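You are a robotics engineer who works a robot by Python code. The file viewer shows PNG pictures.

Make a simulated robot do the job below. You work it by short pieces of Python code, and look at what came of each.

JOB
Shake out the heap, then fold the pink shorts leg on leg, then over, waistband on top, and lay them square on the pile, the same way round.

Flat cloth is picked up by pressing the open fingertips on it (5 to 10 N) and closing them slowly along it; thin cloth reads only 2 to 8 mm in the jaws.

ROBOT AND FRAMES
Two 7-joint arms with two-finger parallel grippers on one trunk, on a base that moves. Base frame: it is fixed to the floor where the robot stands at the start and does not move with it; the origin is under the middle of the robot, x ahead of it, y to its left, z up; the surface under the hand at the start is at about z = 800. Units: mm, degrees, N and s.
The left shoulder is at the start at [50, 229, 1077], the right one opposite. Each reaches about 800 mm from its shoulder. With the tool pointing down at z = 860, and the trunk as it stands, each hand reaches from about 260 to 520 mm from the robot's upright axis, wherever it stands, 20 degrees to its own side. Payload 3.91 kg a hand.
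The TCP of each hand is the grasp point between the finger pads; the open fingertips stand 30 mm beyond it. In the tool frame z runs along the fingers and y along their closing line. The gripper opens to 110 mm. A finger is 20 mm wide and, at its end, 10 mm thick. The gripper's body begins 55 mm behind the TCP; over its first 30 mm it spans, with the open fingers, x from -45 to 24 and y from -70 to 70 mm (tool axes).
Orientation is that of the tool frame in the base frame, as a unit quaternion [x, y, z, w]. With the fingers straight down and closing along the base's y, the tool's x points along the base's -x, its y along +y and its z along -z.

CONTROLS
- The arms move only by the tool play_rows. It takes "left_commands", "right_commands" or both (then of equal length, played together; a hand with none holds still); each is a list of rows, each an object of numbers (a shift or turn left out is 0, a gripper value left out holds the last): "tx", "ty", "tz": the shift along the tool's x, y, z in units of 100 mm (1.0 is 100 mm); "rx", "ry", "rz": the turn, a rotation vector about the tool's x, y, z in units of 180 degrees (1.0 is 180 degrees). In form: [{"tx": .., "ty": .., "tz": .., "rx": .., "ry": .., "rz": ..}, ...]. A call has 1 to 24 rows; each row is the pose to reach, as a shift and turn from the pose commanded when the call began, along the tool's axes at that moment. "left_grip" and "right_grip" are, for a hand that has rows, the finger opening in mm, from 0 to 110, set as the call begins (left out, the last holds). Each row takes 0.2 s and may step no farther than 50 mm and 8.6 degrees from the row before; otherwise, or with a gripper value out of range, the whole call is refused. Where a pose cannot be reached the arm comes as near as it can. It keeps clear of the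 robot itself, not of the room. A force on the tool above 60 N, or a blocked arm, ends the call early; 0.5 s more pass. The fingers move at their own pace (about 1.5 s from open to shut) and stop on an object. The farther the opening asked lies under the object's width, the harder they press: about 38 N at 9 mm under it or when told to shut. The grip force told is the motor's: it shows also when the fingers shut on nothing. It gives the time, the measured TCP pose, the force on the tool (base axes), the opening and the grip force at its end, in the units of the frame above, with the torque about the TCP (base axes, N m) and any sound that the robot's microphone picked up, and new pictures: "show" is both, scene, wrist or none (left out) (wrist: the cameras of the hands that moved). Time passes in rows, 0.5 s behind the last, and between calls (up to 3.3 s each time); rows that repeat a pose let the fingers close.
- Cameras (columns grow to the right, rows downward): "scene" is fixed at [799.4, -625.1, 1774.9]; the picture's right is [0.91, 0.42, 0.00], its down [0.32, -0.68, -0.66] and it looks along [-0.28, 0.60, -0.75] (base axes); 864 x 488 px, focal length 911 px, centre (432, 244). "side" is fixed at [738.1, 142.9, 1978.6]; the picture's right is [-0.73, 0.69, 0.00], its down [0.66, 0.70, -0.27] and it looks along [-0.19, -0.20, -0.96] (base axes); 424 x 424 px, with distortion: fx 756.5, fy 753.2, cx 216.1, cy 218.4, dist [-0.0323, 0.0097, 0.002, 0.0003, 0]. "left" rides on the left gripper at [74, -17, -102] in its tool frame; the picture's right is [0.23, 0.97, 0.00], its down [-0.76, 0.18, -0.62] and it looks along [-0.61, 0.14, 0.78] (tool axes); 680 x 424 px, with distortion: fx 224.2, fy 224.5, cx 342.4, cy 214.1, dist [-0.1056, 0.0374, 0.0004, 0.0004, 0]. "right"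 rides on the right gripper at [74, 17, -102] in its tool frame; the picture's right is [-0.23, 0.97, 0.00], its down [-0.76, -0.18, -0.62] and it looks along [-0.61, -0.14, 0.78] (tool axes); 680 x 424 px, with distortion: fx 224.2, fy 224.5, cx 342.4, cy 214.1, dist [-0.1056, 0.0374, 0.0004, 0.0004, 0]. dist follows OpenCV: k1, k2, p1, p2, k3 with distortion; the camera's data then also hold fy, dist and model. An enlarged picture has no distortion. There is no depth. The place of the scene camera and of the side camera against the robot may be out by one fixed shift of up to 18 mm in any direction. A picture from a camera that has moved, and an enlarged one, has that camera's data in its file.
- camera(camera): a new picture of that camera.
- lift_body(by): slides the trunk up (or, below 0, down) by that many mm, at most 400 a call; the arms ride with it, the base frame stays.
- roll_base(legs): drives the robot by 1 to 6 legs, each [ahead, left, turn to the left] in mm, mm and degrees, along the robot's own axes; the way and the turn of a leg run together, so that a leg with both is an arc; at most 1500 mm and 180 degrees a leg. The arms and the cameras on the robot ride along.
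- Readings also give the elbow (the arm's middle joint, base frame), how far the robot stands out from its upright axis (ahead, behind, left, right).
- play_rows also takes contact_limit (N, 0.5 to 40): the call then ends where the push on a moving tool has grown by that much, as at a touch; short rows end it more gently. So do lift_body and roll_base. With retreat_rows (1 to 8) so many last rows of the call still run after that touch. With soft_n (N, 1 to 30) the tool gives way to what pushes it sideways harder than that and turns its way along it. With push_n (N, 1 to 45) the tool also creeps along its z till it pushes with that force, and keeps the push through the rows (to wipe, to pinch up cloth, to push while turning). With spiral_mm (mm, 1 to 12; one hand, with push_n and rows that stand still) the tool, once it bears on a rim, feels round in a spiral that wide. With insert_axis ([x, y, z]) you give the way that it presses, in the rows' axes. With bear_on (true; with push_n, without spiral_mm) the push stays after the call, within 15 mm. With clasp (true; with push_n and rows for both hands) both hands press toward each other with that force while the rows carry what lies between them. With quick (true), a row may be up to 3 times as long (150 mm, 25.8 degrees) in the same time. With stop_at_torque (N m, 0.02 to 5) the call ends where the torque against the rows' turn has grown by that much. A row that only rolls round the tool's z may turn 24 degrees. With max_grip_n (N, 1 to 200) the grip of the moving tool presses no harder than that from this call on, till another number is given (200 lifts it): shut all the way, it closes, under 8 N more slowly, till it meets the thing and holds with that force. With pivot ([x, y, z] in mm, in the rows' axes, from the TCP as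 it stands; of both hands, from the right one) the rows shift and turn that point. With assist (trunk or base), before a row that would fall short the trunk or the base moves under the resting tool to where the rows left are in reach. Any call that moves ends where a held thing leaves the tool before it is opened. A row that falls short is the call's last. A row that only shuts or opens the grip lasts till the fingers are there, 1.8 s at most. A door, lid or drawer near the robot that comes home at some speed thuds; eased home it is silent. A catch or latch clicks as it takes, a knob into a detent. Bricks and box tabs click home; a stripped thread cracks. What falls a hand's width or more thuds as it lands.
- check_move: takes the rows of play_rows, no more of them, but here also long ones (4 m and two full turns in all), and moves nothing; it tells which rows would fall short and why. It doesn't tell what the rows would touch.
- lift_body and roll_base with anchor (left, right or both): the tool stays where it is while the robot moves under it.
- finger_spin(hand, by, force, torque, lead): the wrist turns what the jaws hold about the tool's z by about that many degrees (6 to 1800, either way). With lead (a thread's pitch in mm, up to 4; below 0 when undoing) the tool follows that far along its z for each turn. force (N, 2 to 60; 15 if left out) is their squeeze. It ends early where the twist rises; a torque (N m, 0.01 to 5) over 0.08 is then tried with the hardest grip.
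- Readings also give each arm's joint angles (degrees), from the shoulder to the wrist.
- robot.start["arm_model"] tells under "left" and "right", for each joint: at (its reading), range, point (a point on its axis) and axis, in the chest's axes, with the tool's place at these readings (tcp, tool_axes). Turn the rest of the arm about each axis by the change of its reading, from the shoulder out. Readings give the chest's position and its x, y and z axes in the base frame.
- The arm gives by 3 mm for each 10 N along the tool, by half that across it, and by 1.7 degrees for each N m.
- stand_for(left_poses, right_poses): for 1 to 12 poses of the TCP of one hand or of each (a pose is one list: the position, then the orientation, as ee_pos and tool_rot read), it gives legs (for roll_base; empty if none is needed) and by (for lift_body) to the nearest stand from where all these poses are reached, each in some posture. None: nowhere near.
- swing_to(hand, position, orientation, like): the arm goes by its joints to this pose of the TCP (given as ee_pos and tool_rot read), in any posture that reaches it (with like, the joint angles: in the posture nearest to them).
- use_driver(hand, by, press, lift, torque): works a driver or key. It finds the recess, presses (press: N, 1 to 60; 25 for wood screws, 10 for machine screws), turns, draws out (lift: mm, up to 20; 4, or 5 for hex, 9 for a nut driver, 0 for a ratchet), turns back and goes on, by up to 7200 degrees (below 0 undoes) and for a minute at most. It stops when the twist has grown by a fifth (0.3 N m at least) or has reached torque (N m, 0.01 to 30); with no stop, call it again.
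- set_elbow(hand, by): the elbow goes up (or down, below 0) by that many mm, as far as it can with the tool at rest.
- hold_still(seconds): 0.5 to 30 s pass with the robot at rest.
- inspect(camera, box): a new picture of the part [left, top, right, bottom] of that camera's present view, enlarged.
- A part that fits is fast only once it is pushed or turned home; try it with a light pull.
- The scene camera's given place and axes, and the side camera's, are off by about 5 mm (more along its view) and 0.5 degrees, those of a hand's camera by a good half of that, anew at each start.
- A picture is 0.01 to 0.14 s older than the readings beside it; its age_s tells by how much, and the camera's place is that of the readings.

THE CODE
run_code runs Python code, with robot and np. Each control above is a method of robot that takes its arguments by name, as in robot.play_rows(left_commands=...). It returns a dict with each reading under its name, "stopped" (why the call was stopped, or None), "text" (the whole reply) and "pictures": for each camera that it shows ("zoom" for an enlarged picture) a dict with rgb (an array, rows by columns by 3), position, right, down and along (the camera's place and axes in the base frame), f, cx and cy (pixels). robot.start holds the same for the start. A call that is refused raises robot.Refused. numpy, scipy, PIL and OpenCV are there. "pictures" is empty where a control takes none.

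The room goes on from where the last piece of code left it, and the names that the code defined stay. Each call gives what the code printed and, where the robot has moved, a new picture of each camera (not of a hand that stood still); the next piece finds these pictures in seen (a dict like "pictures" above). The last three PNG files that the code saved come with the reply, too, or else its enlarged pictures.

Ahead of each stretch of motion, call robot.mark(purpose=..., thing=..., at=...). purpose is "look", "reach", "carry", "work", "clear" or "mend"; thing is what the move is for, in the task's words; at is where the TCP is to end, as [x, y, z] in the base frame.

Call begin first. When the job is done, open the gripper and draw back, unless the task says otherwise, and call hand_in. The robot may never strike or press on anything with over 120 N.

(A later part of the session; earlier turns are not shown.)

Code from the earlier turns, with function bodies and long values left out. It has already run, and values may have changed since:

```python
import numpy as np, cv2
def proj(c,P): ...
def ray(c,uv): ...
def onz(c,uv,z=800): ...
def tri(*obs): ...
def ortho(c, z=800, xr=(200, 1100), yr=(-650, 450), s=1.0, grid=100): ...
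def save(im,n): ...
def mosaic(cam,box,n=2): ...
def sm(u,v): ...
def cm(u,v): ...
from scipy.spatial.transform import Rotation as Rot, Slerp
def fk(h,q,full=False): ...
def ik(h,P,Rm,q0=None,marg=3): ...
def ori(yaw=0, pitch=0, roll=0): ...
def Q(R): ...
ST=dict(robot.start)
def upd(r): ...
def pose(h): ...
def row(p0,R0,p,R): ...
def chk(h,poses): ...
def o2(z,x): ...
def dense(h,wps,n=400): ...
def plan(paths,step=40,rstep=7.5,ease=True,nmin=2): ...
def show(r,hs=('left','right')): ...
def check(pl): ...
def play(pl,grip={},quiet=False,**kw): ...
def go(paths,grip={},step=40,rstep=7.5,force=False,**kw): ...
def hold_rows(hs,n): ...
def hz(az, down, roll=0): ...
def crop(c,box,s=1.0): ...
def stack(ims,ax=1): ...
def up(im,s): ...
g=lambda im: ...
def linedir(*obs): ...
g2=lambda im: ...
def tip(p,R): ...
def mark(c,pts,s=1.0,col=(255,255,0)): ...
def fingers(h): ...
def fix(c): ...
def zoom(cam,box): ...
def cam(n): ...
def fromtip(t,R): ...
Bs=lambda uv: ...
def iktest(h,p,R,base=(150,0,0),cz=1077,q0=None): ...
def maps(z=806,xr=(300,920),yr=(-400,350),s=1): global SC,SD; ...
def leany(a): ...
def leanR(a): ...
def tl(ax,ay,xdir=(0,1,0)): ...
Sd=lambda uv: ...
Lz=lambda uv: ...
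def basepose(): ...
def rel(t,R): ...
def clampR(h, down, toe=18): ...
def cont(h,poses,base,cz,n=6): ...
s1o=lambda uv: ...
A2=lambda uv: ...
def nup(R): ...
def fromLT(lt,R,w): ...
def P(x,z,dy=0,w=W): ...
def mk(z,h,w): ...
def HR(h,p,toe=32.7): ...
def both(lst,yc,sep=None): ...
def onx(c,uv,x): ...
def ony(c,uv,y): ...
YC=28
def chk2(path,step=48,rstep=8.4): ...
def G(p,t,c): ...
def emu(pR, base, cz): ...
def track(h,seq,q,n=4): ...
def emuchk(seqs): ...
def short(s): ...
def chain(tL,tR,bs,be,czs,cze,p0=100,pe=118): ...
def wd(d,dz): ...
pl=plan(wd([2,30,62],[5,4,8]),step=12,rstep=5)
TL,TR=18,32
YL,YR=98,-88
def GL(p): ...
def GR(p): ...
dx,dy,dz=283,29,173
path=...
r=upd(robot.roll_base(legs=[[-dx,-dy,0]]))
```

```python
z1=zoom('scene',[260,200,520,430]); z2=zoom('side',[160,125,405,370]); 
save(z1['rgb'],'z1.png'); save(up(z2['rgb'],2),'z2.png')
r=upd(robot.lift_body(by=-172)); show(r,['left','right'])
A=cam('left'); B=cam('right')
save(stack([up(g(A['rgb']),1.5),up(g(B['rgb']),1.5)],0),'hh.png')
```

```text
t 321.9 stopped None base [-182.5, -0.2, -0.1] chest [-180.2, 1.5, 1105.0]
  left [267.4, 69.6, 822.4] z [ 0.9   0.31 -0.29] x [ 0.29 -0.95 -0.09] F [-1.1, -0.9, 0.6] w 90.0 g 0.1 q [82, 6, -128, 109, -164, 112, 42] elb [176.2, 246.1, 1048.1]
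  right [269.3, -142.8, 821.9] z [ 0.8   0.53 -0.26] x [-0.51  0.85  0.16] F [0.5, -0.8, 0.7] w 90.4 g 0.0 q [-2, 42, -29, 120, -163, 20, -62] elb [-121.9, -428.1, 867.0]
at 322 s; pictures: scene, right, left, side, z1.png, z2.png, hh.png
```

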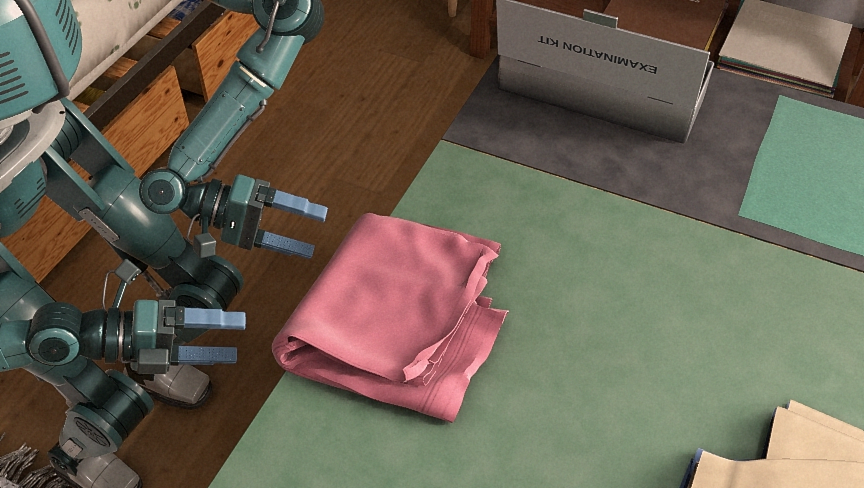

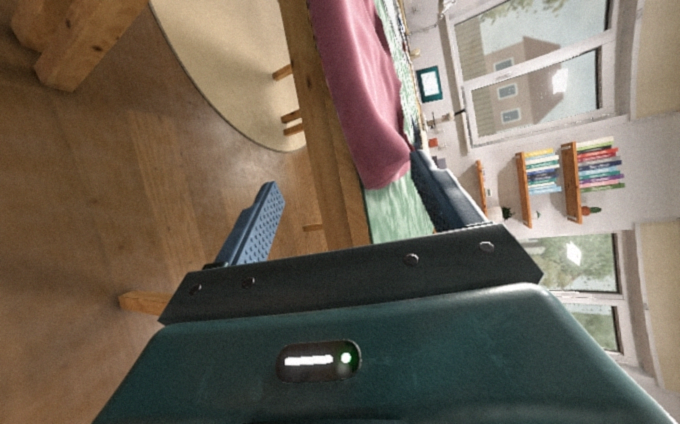

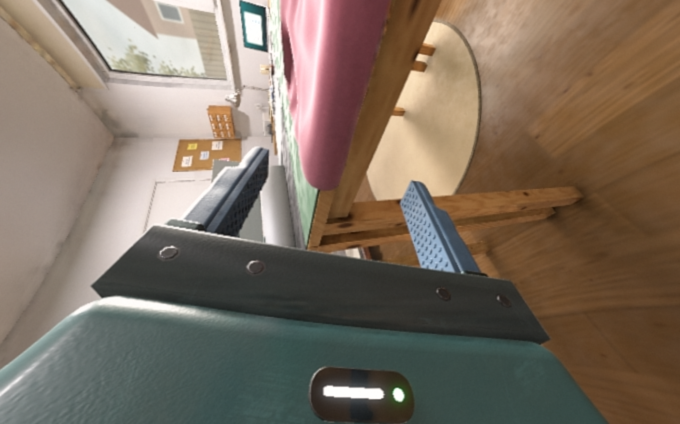

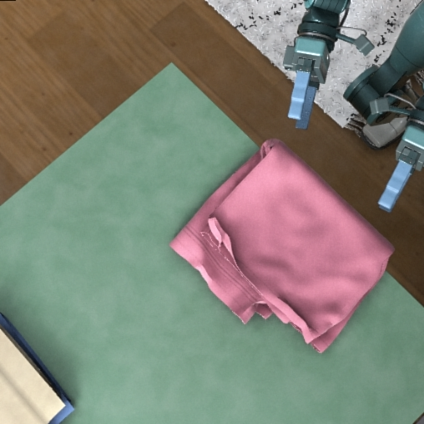

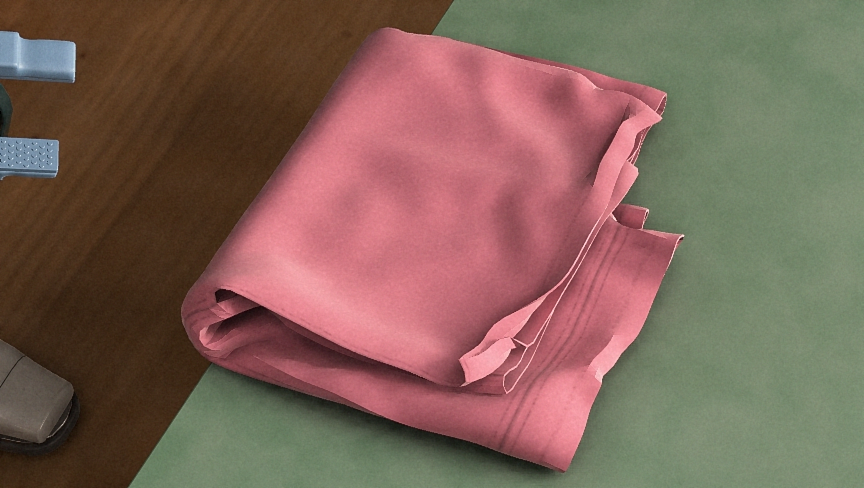

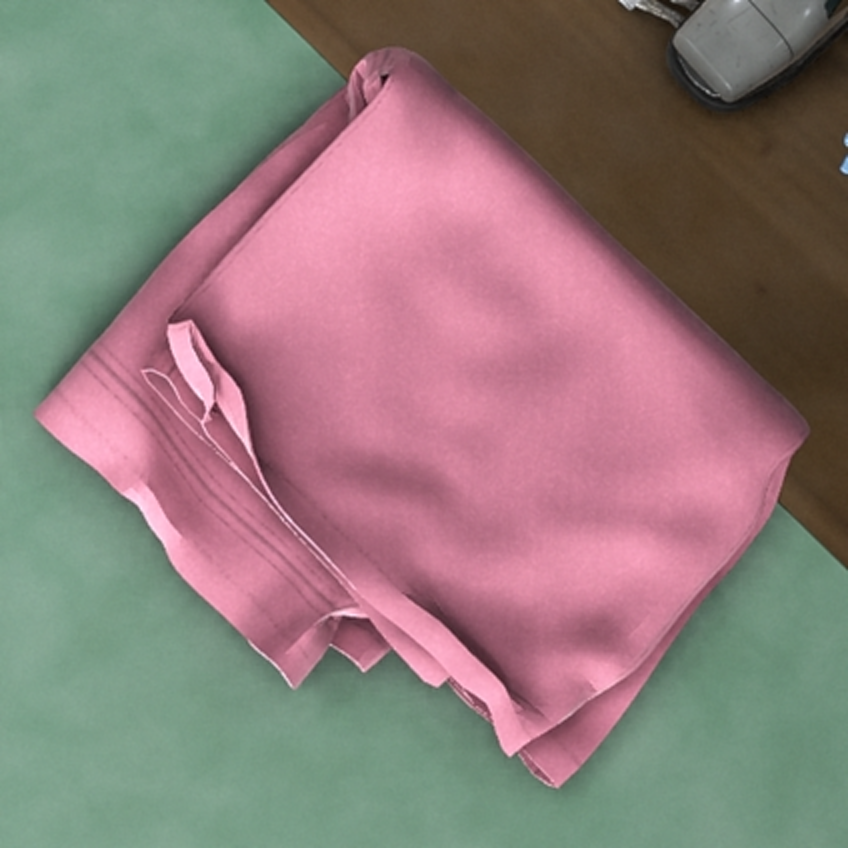

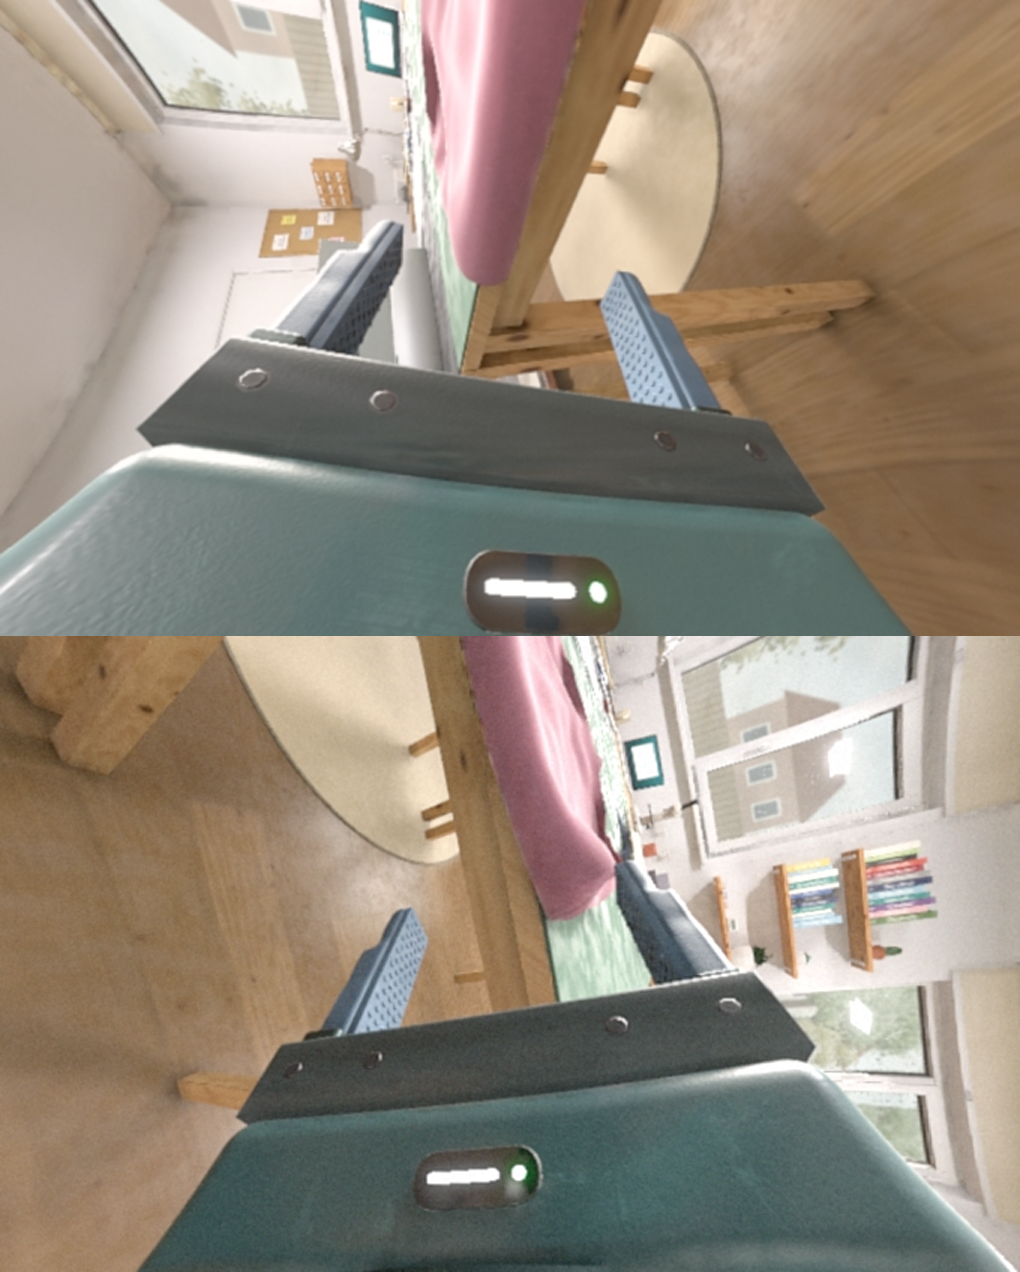

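```python
W=90
path={'left':[fromLT([330,YL-8,786],GL(18),W),fromLT([358,YL,793],GL(18),W)],'right':[fromLT([330,YR-16,786],GR(18),W),fromLT([356,YR,793],GR(18),W)]}
robot.mark(purpose='reach',thing='fold of the pink shorts',at=[float(v) for v in path['left'][-1][0]])
r=go(path,step=12,rstep=5)
za=zoom('left',[230,60,480,280]); zb=zoom('right',[200,60,450,280])
save(np.hstack([up(mk(za,'left',90),1.2),up(mk(zb,'right',90),1.2)]),'h7.png')
save(zoom('scene',[230,190,470,410])['rgb'],'z1.png')
```

```text
t 324.1 stopped None base [-182.5, -0.2, -0.1] chest [-180.1, 1.5, 1104.9]
  left [344.8, 88.7, 844.0] z [ 0.9   0.31 -0.29] x [ 0.29 -0.95 -0.09] F [-1.5, -0.8, 0.4] w 90.0 g 0.1 q [92, 7, -133, 102, -158, 97, 42] elb [181.0, 252.9, 1102.1]
  right [346.0, -103.3, 842.9] z [ 0.81  0.53 -0.26] x [-0.5   0.85  0.16] F [0.3, -0.4, 0.7] w 90.4 g 0.1 q [13, 29, -31, 109, -154, 29, -74] elb [-52.1, -370.1, 840.0]
at 324 s; pictures: scene, right, left, side, h7.png, z1.png
```

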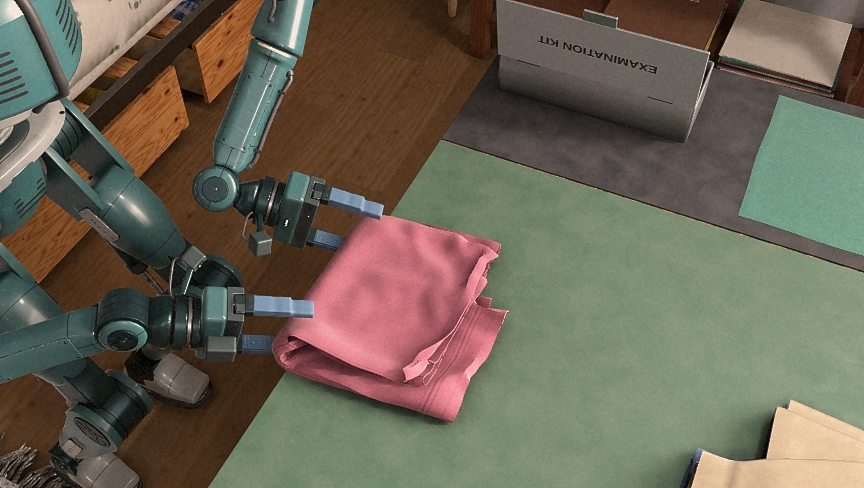

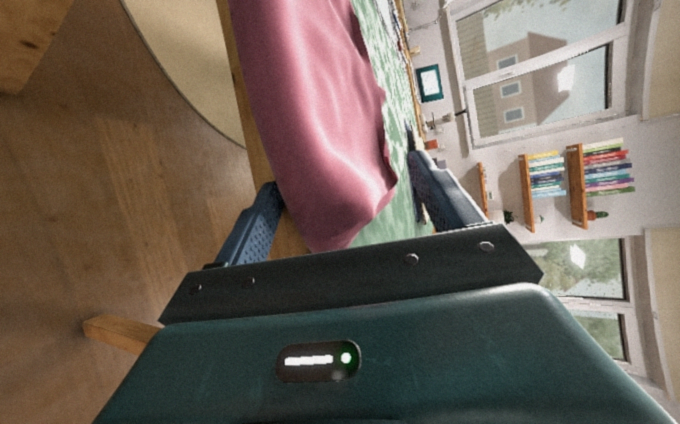

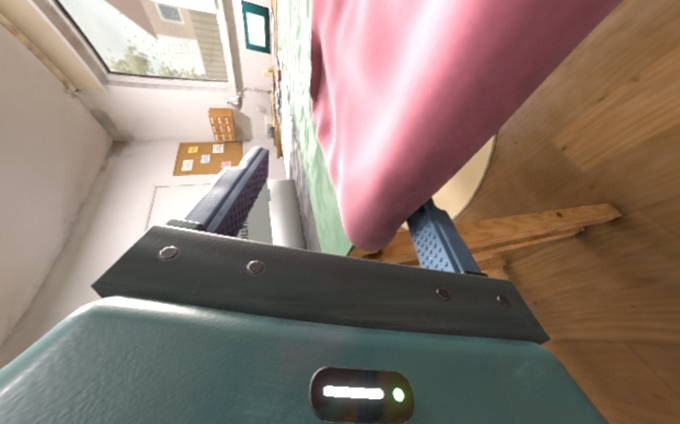

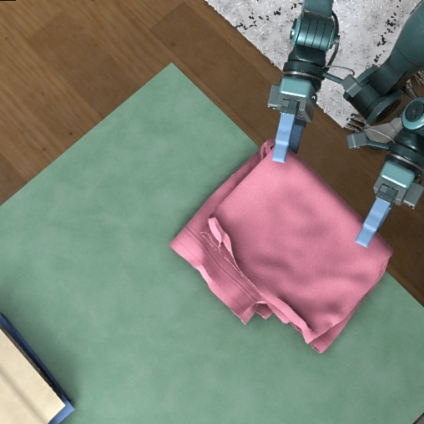

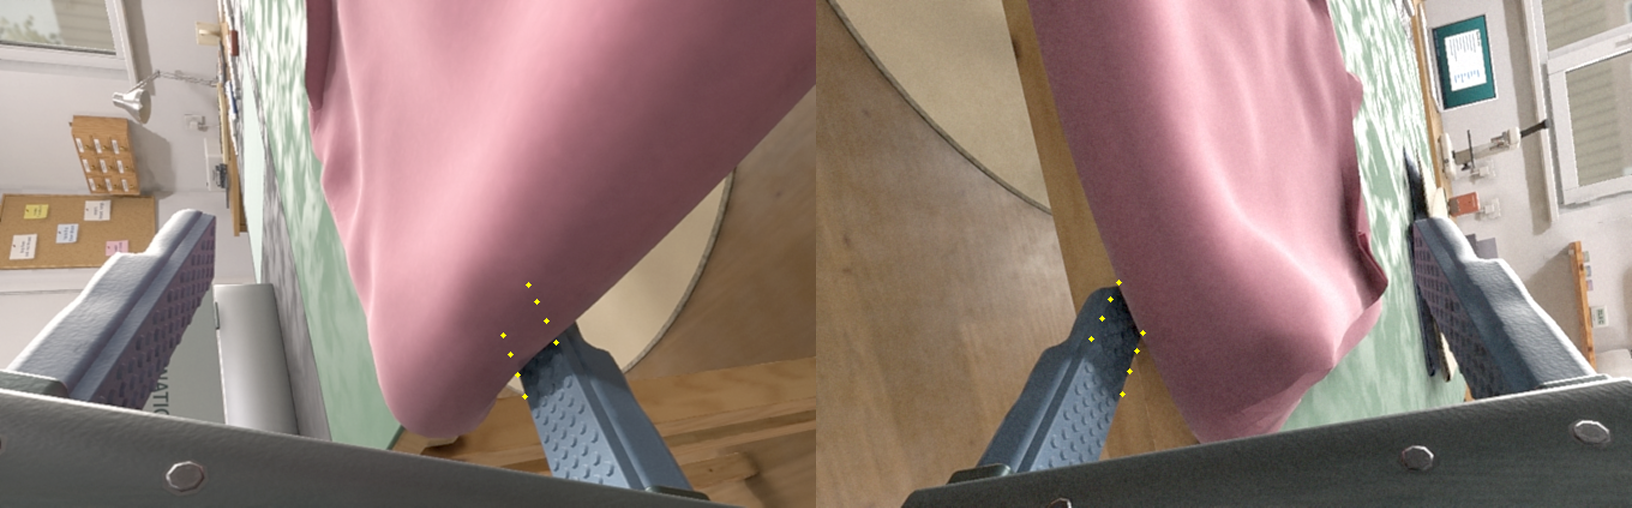

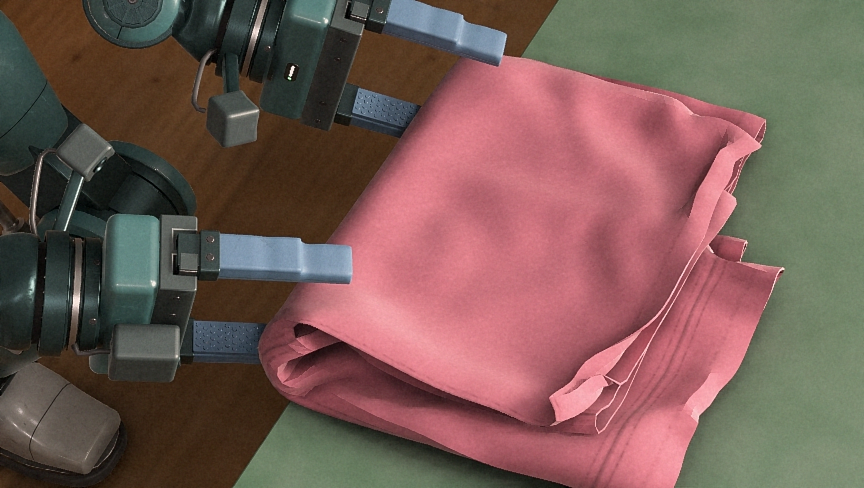

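```python
rowsL=[fromtip([x,YL,z],GL(18)) for x,z in [(370,835),(370,832),(370,828),(371,824),(371,821),(371,820),(371,820),(371,820),(371,820)]]
rowsR=[fromtip([x-1,YR,z+1],GR(18)) for x,z in [(369,835),(369,832),(370,828),(371,824),(372,821),(372,820),(372,820),(372,820),(372,820)]]
r=play({'left':rowsL,'right':rowsR},grip={'left':0,'right':0})
za=zoom('left',[230,60,480,280]); zb=zoom('right',[200,60,450,280])
save(np.hstack([up(g(za['rgb']),1.2),up(g(zb['rgb']),1.2)]),'h8.png')
save(zoom('scene',[230,190,470,410])['rgb'],'z1.png')
```

```text
t 327.2 stopped None base [-182.5, -0.2, -0.1] chest [-180.6, 1.2, 1105.1]
  left [343.3, 88.7, 828.6] z [ 0.9   0.31 -0.29] x [ 0.29 -0.95 -0.09] F [-1.8, -1.2, 0.8] w 8.8 g 37.6 q [90, 6, -134, 100, -159, 96, 43] elb [180.9, 249.1, 1089.8]
  right [341.1, -104.3, 824.8] z [ 0.8   0.54 -0.28] x [-0.51  0.84  0.18] F [-11.8, -2.4, 0.9] w 10.4 g 35.1 q [11, 28, -29, 107, -150, 28, -80] elb [-63.0, -363.0, 834.1]
at 327 s; pictures: scene, right, left, side, h8.png, z1.png
```

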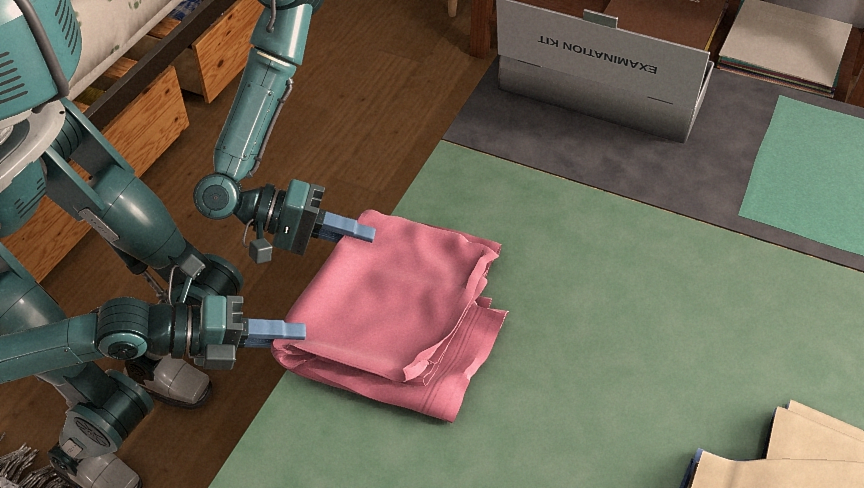

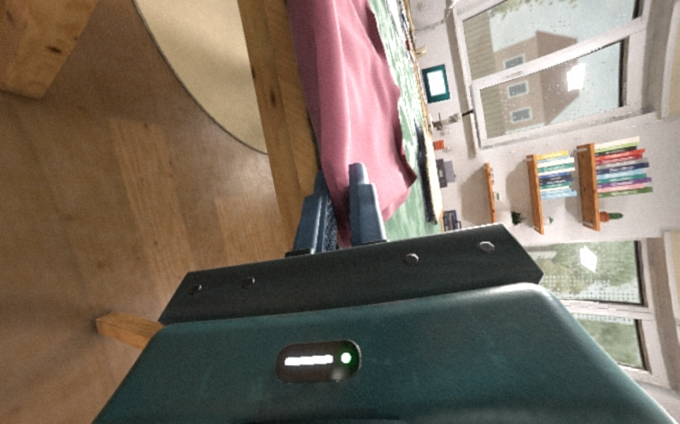

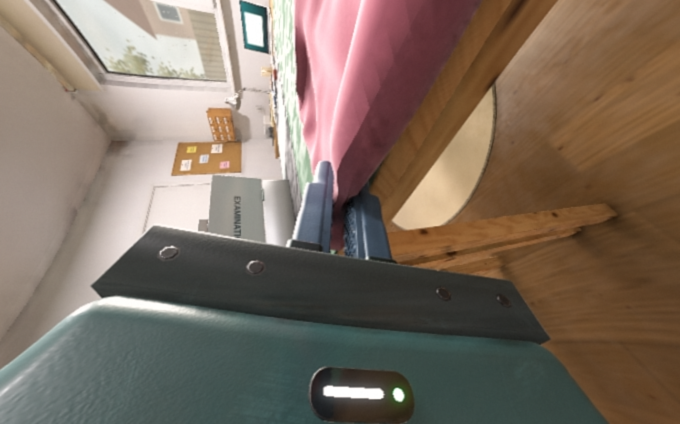

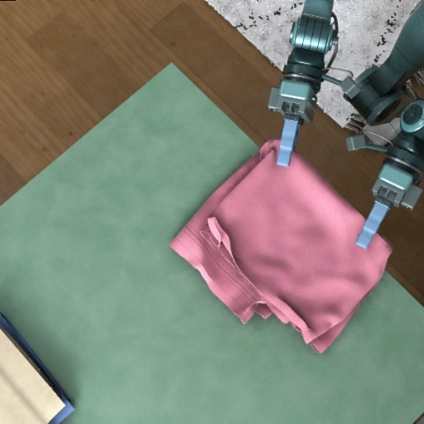

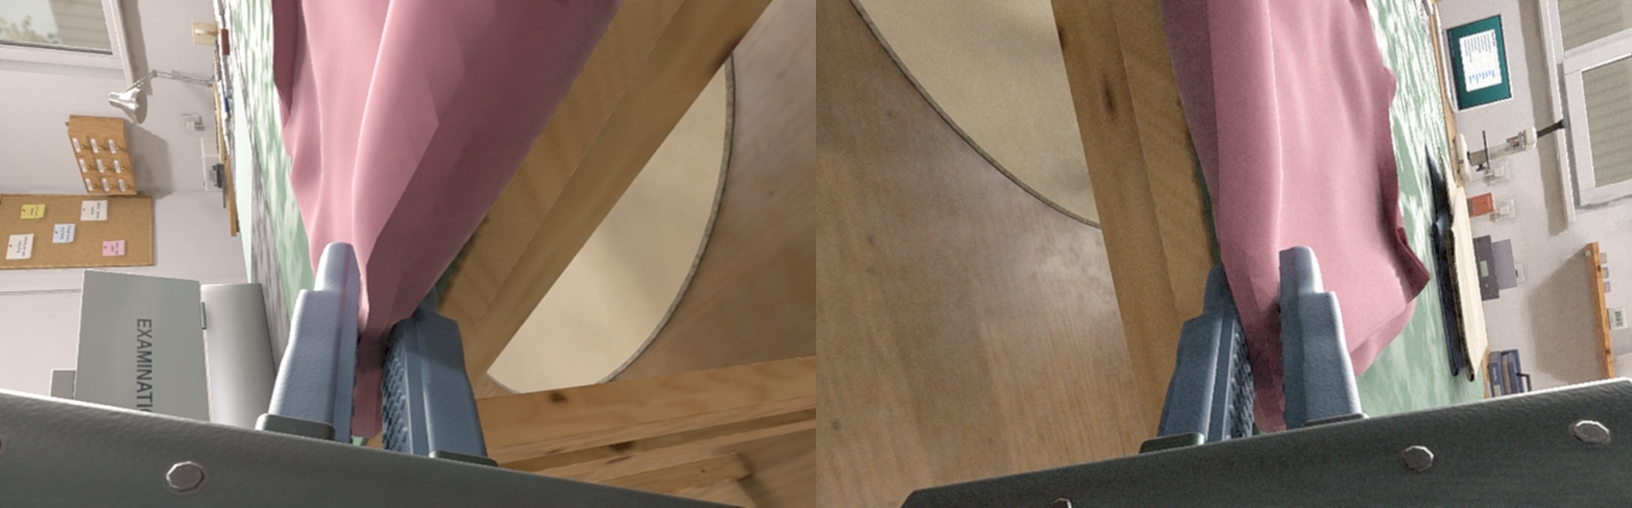

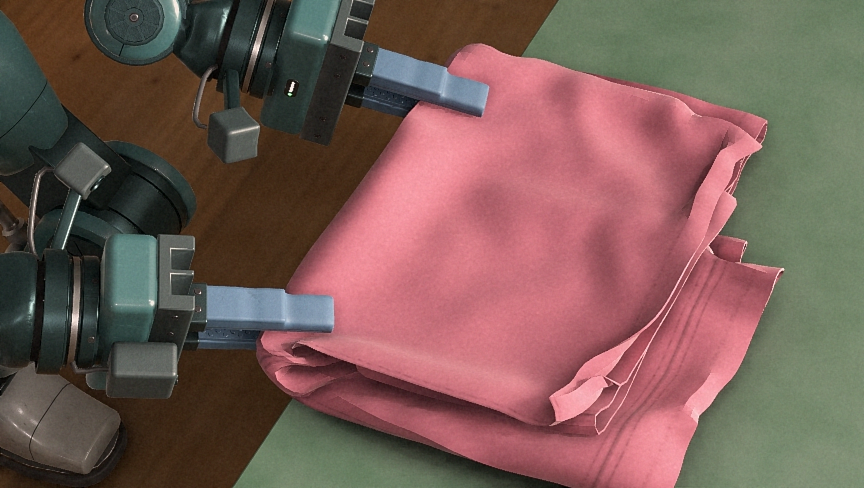

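```python
print(tip(*pose('left')),tip(*pose('right')))
def two(lst,yl,yr,dxr=0): return {'left':[fromtip([x,yl,z],GL(p)) for x,z,p in lst],'right':[fromtip([x+dxr,yr,z],GR(p)) for x,z,p in lst]}
path=two([(367,838,19),(395,930,42),(440,1040,62),(440,1105,70)],97,-86,-4)
print(chk2(path))
robot.mark(purpose='carry',thing='folded pink shorts, to the pile',at=[1090,3,880])
r=go(path,step=28,rstep=5.5)
save(zoom('scene',[250,30,550,380])['rgb'],'z1.png')
```

```text
[370.42046121  97.98883482 819.75702925] [364.99844801 -88.20148897 816.45122013]
every row is in reach
t 330.2 stopped None base [-182.5, -0.2, -0.1] chest [-179.9, 1.2, 1106.1]
  left [430.6, 86.8, 1131.6] z [ 0.33  0.31 -0.89] x [ 0.1  -0.95 -0.29] F [0.7, -0.4, -0.4] w 8.4 g 37.8 q [116, 3, -101, 50, -91, 98, -45] elb [151.0, 228.1, 1241.0]
  right [426.0, -102.5, 1134.6] z [ 0.31  0.53 -0.79] x [-0.19  0.85  0.49] F [0.7, -0.4, -1.3] w 8.0 g 25.4 q [81, 13, -27, 68, -115, 103, -58] elb [170.8, -291.9, 1074.2]
at 330 s; pictures: scene, right, left, side, z1.png
```

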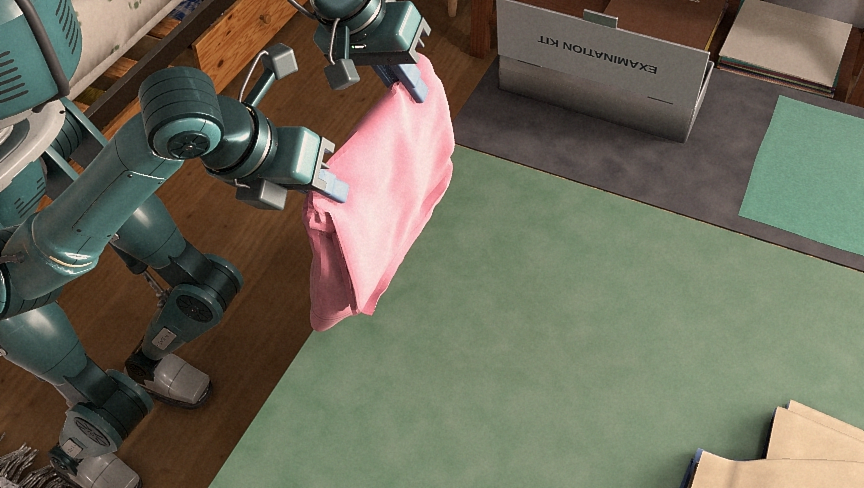

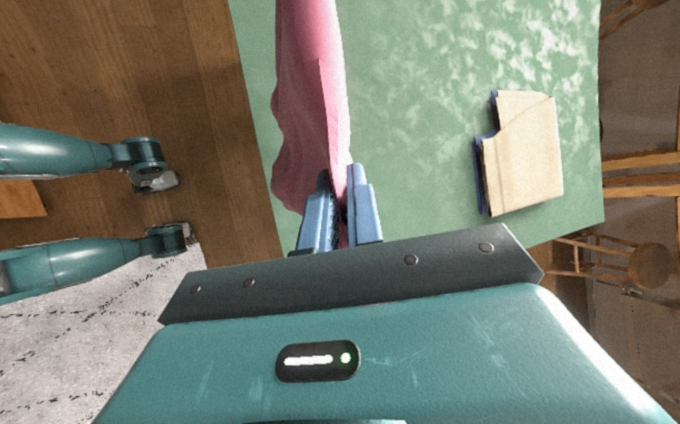

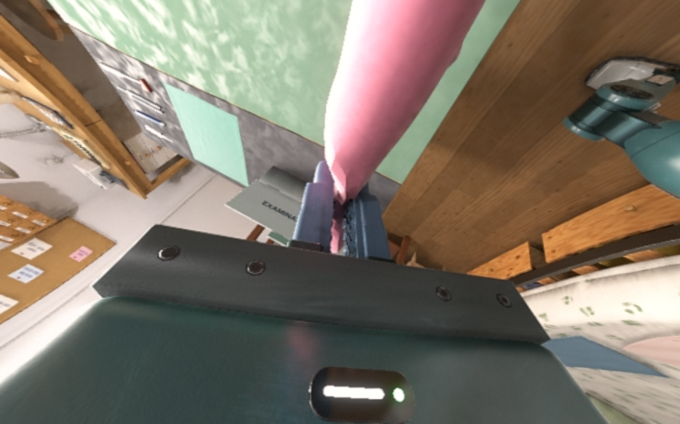

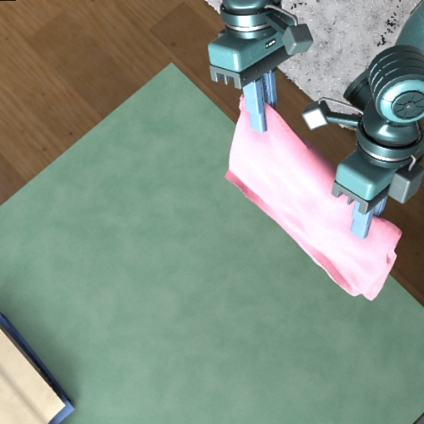

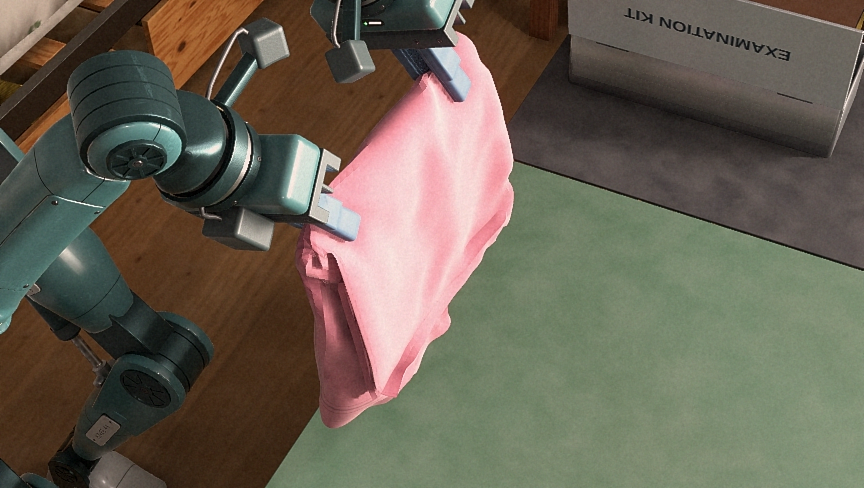

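```python
YPL,YPR=10,-173
def place_chain(bs,cz):
    S={}; c=np.array(ST['chest position']); bn=(c[0],c[1],basepose()[1])
    for h,y,Gf,yp in (('left',91.5,GL,YPL),('right',-91.5,GR,YPR)):
        Rz=Rot.from_euler('z',-45,degrees=True).as_matrix(); tp=np.array([360,90,1105])+Rz@[0,y,0]
        S[h]=[(fromtip(tp,Rz@Gf(85)),bn,c[2]),(fromtip([885,yp,1150],Gf(98)),bs,cz),(fromtip([890,yp,1075],Gf(100)),bs,cz),(fromtip([1000,yp,965],Gf(110)),bs,cz),
               (fromtip([1060,yp,905],Gf(117)),bs,cz),(fromtip([1105,yp,862],Gf(124)),bs,cz),(fromtip([1140,yp-15,895],Gf(124)),bs,cz),(fromtip([1140,yp-30,960],Gf(110)),bs,cz)]
    return S
for bs in ((1080,-555,88),(1090,-555,86),(1070,-555,85),(1100,-555,88),(1060,-555,82),(1090,-545,84)):
  for cz in (1150,1110):
    print(bs,cz,short(emuchk(place_chain(bs,cz))))
print(ST['right_grip_force'],ST['right_gripper_width'])
```

```text
(1080, -555, 88) 1150 right hand would fall short: row 8 (row 8: joint 4 at its end; short by 36.0 mm and 7.0 degrees; the last pose is in reach with the trunk moved by 50.0 mm)
(1080, -555, 88) 1110 right hand would fall short: row 8 (row 8: joint 4 at its end; short by 70.0 mm and 15.0 degrees; the last pose is in reach with the trunk moved by -50.0 mm)
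(1090, -555, 86) 1150 every row is in reach
(1090, -555, 86) 1110 right hand would fall short: row 2 (row 2: the arm would meet the robot's body; short by 4.0 mm and 1.0 degrees; another posture of the arm reaches the last pose)
(1070, -555, 85) 1150 every row is in reach
(1070, -555, 85) 1110 every row is in reach
(1100, -555, 88) 1150 every row is in reach
(1100, -555, 88) 1110 right hand would fall short: row 2 (row 2: the arm would meet the robot's body; short by 4.0 mm and 1.0 degrees; another posture of the arm reaches the last pose)
(1060, -555, 82) 1150 every row is in reach
(1060, -555, 82) 1110 every row is in reach
(1090, -545, 84) 1150 right hand would fall short: row 2 (row 2: the arm would meet the robot's body; short by 5.0 mm and 1.0 degrees; another posture of the arm reaches the last pose)
(1090, -545, 84) 1110 right hand would fall short: row 2 (row 2: the arm would meet the robot's body; short by 12.0 mm and 2.0 degrees; another posture of the arm reaches the last pose)
25.4 8.0
at 333 s; pictures: scene, side
```

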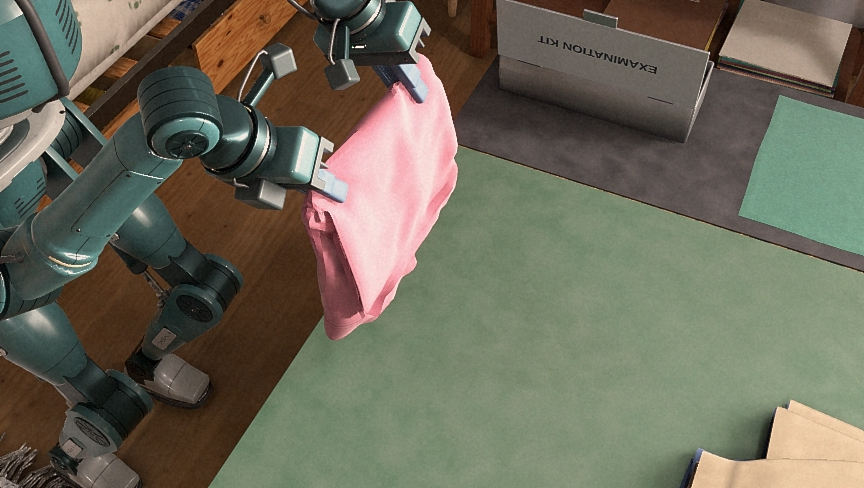

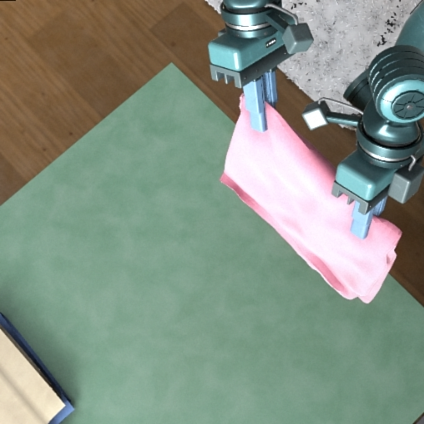

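```python
BS=(1065,-558,84); CZ=ST['chest position'][2]
cur={h:pose(h) for h in ('left','right')}
tl0,tr0=tip(*cur['left']),tip(*cur['right']); mid0=(tl0+tr0)/2
endL=emu(fromtip([880,YPL,1135],GL(96)),BS,CZ); endR=emu(fromtip([880,YPR,1135],GR(96)),BS,CZ)
mid1=(tip(*endL)+tip(*endR))/2; print(mid0,mid1,np.linalg.norm(tl0-tr0))
path={'left':[],'right':[]}
for s in np.linspace(0,1,7)[1:]:
    Rz=Rot.from_euler('z',-(BS[2]-basepose()[1])*s,degrees=True).as_matrix(); m=mid0+(mid1-mid0)*s
    for h,y,Gf in (('left',91.5,GL),('right',-91.5,GR)):
        path[h].append(fromtip(m+Rz@[0,y,0],Rz@Gf(70+26*s)))
print(chk2(path))
r=go(path,step=26,rstep=6)
```

```text
[ 437.91993567    4.64681147 1107.8430107 ] [ 275.56025169  233.21984641 1135.        ] 182.85390907439947
every row is in reach
t 337.3 stopped None base [-182.5, -0.2, -0.1] chest [-179.8, 1.2, 1104.7]
  left [357.3, 238.5, 1163.7] z [ 0.29  0.14 -0.95] x [-0.95 -0.07 -0.3 ] F [-1.8, -0.4, -1.1] w 7.2 g 37.9 q [122, 37, -96, 80, -84, 101, -134] elb [91.0, 401.0, 1241.9]
  right [170.1, 220.0, 1161.2] z [ 0.52  0.14 -0.84] x [0.85 0.02 0.53] F [2.4, 0.3, -0.7] w 7.6 g 24.3 q [124, -21, -77, 73, -92, 94, 92] elb [102.1, -101.1, 1265.7]
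at 337 s; pictures: scene, right, left, side
```

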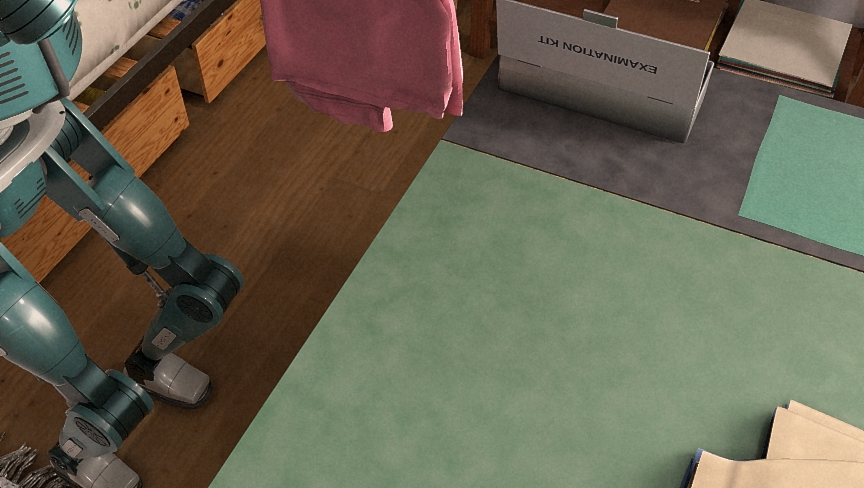

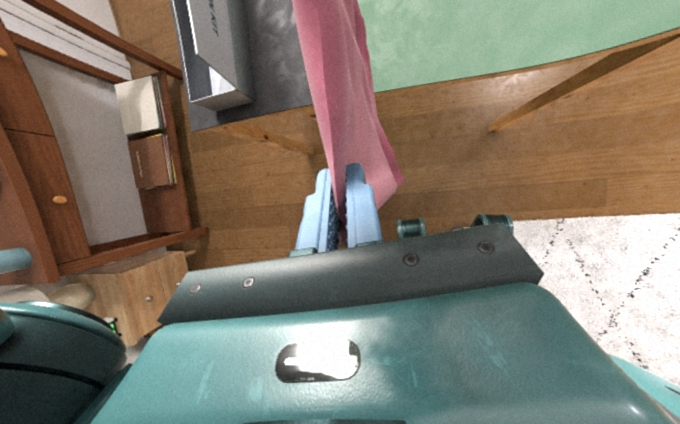

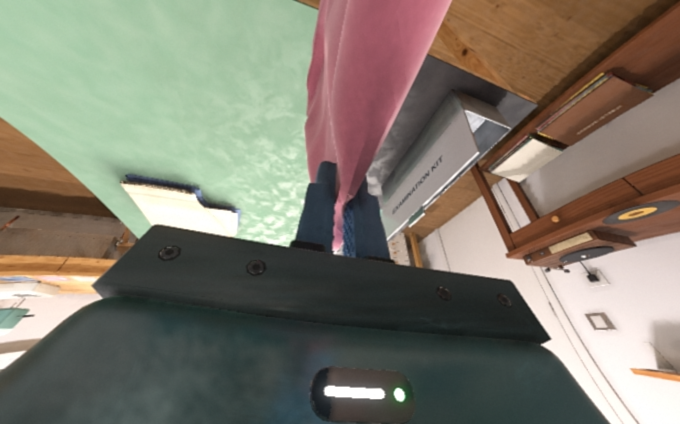

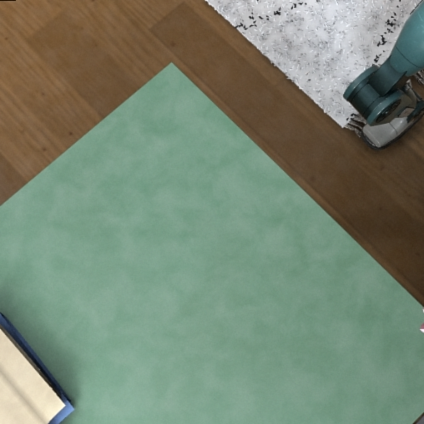

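```python
REF_SC=zoom('scene',[664,380,864,488]); REF_SD=zoom('side',[0,300,124,424])
bp,hd=basepose()
th=np.radians(BS[2]-hd); D=np.array([330,-690])-bp[:2]
M=np.array([[np.sin(th),np.cos(th)-1],[1-np.cos(th),np.sin(th)]])/th
al=np.linalg.solve(M,D)
d2=np.array([BS[0]-330,BS[1]-25+690]); h2=np.radians(BS[2]); al2=np.array([[np.cos(h2),np.sin(h2)],[-np.sin(h2),np.cos(h2)]])@d2
legs=[[float(al[0]),float(al[1]),float(BS[2]-hd)],[float(al2[0]),float(al2[1]),0]]; print(legs)
r=upd(robot.roll_base(legs=legs)); show(r,['left','right'])
print(tip(*pose('left')),tip(*pose('right')))
```

```text
[[-93.50905870304172, -936.7069402492488, 84.22345240720192], [183.24226330613055, -719.7890475260419, 0]]
t 353.9 stopped None base [1052.1, -604.8, 83.0] chest [1053.7, -603.0, 1104.9]
  left [883.7, -40.2, 1163.5] z [-0.1   0.31 -0.95] x [-0.06 -0.95 -0.3 ] F [0.0, -1.7, -1.0] w 7.2 g 37.8 q [122, 37, -95, 80, -84, 101, -135] elb [690.1, -284.9, 1242.0]
  right [878.9, -228.4, 1161.7] z [-0.08  0.53 -0.84] x [0.08 0.85 0.52] F [-0.2, 1.8, -0.8] w 7.6 g 24.7 q [124, -21, -77, 73, -92, 94, 92] elb [1190.0, -335.0, 1265.9]
  ! cut short: leg 1
[ 880.84590948  -31.04793268 1135.07300876] [ 876.61980954 -212.51590448 1136.35249044]
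at 354 s; pictures: scene, right, left, side, 598_zoom.png, 599_zoom.png
```

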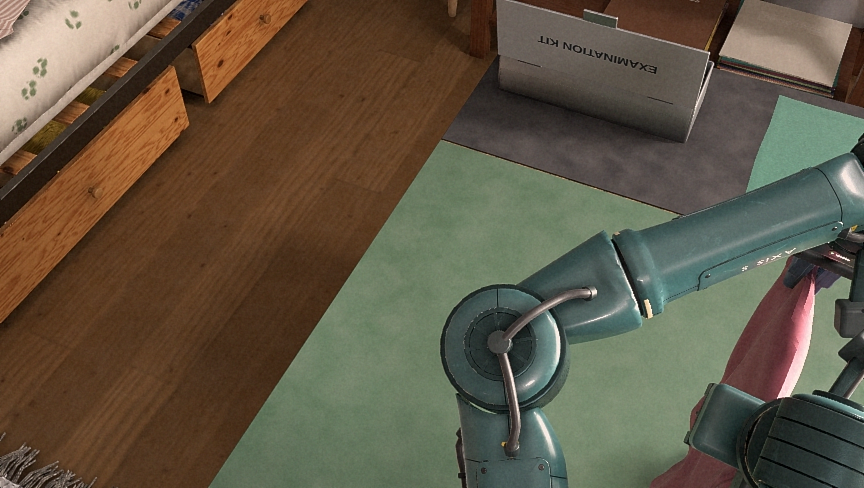

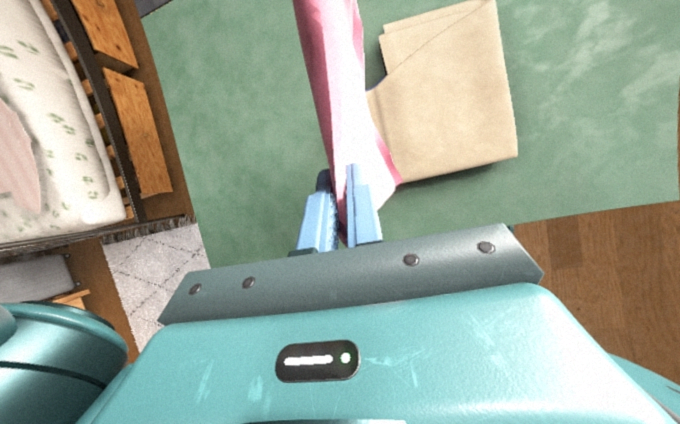

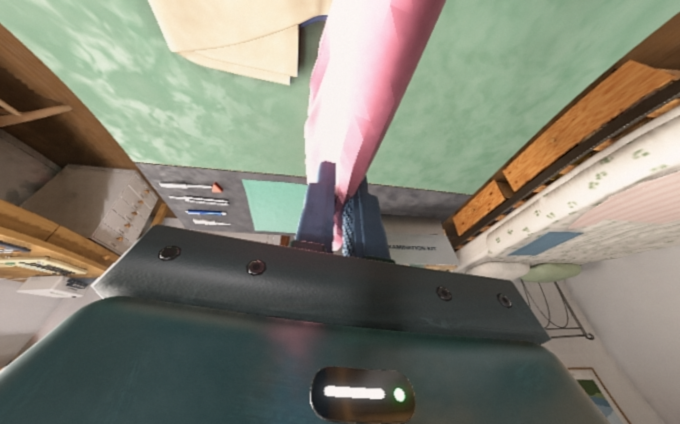

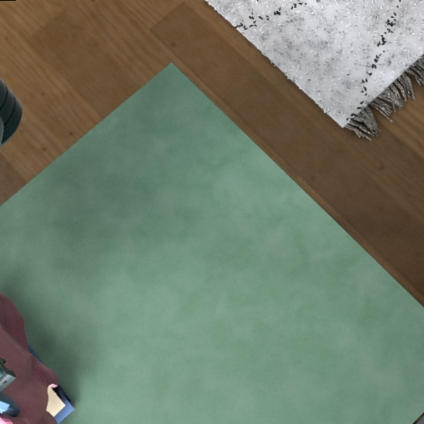

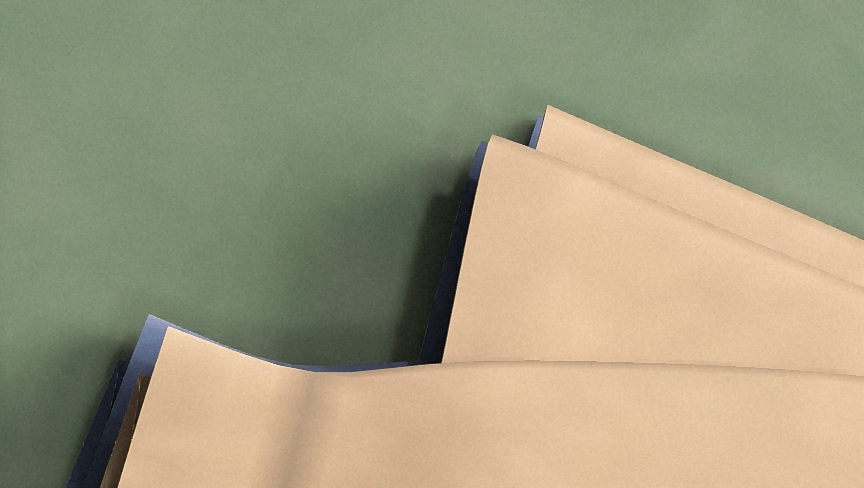

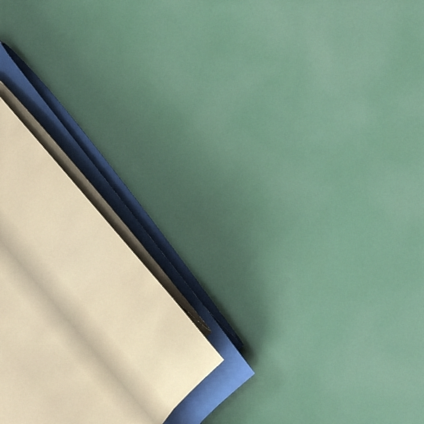

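```python
print(r['text'][:1500])
A=cam('left'); B=cam('right')
oa=ortho(A,z=833,xr=(800,1220),yr=(-330,130),s=1.5,grid=50); ob=ortho(B,z=833,xr=(800,1220),yr=(-330,130),s=1.5,grid=50)
save(np.hstack([oa,ob]),'m.png')
save(zoom('right',[270,0,540,230])['rgb'],'z1.png')
```

```text
time_s: 353.9
left_ee_pos: [883.7, -40.2, 1163.5]
left_tool_rot: [-0.682, 0.713, 0.145, 0.072]
left_force: [0.0, -1.7, -1.0]
left_moment: [-0.05, -0.01, -0.09]
left_gripper_width: 7.2
left_grip_force: 37.8
left_joint angles: [122.4, 37.4, -95.4, 80.0, -84.5, 101.1, -134.7]
left_elbow: [690.1, -284.9, 1242.0]
right_ee_pos: [878.9, -228.4, 1161.7]
right_tool_rot: [0.7, 0.658, 0.16, -0.228]
right_force: [-0.2, 1.8, -0.8]
right_moment: [0.01, -0.05, -0.11]
right_gripper_width: 7.6
right_grip_force: 24.7
right_joint angles: [123.8, -20.8, -76.8, 72.6, -92.1, 94.1, 91.9]
right_elbow: [1190.0, -335.0, 1265.9]
trunk travel left (down, up): [-325.0, 178.0]
robot x, y, heading: [1052.1, -604.8, 83.0]
stands out: [570.0, 300.0, 460.0, 300.0]
chest position: [1053.7, -603.0, 1104.9]
chest axes: [[0.1264, 0.992, 0.0], [-0.992, 0.1264, -0.0004], [-0.0004, 0.0001, 1.0]]
stops so far: 1
cut short: leg 1
at 358 s; pictures: m.png, z1.png
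```

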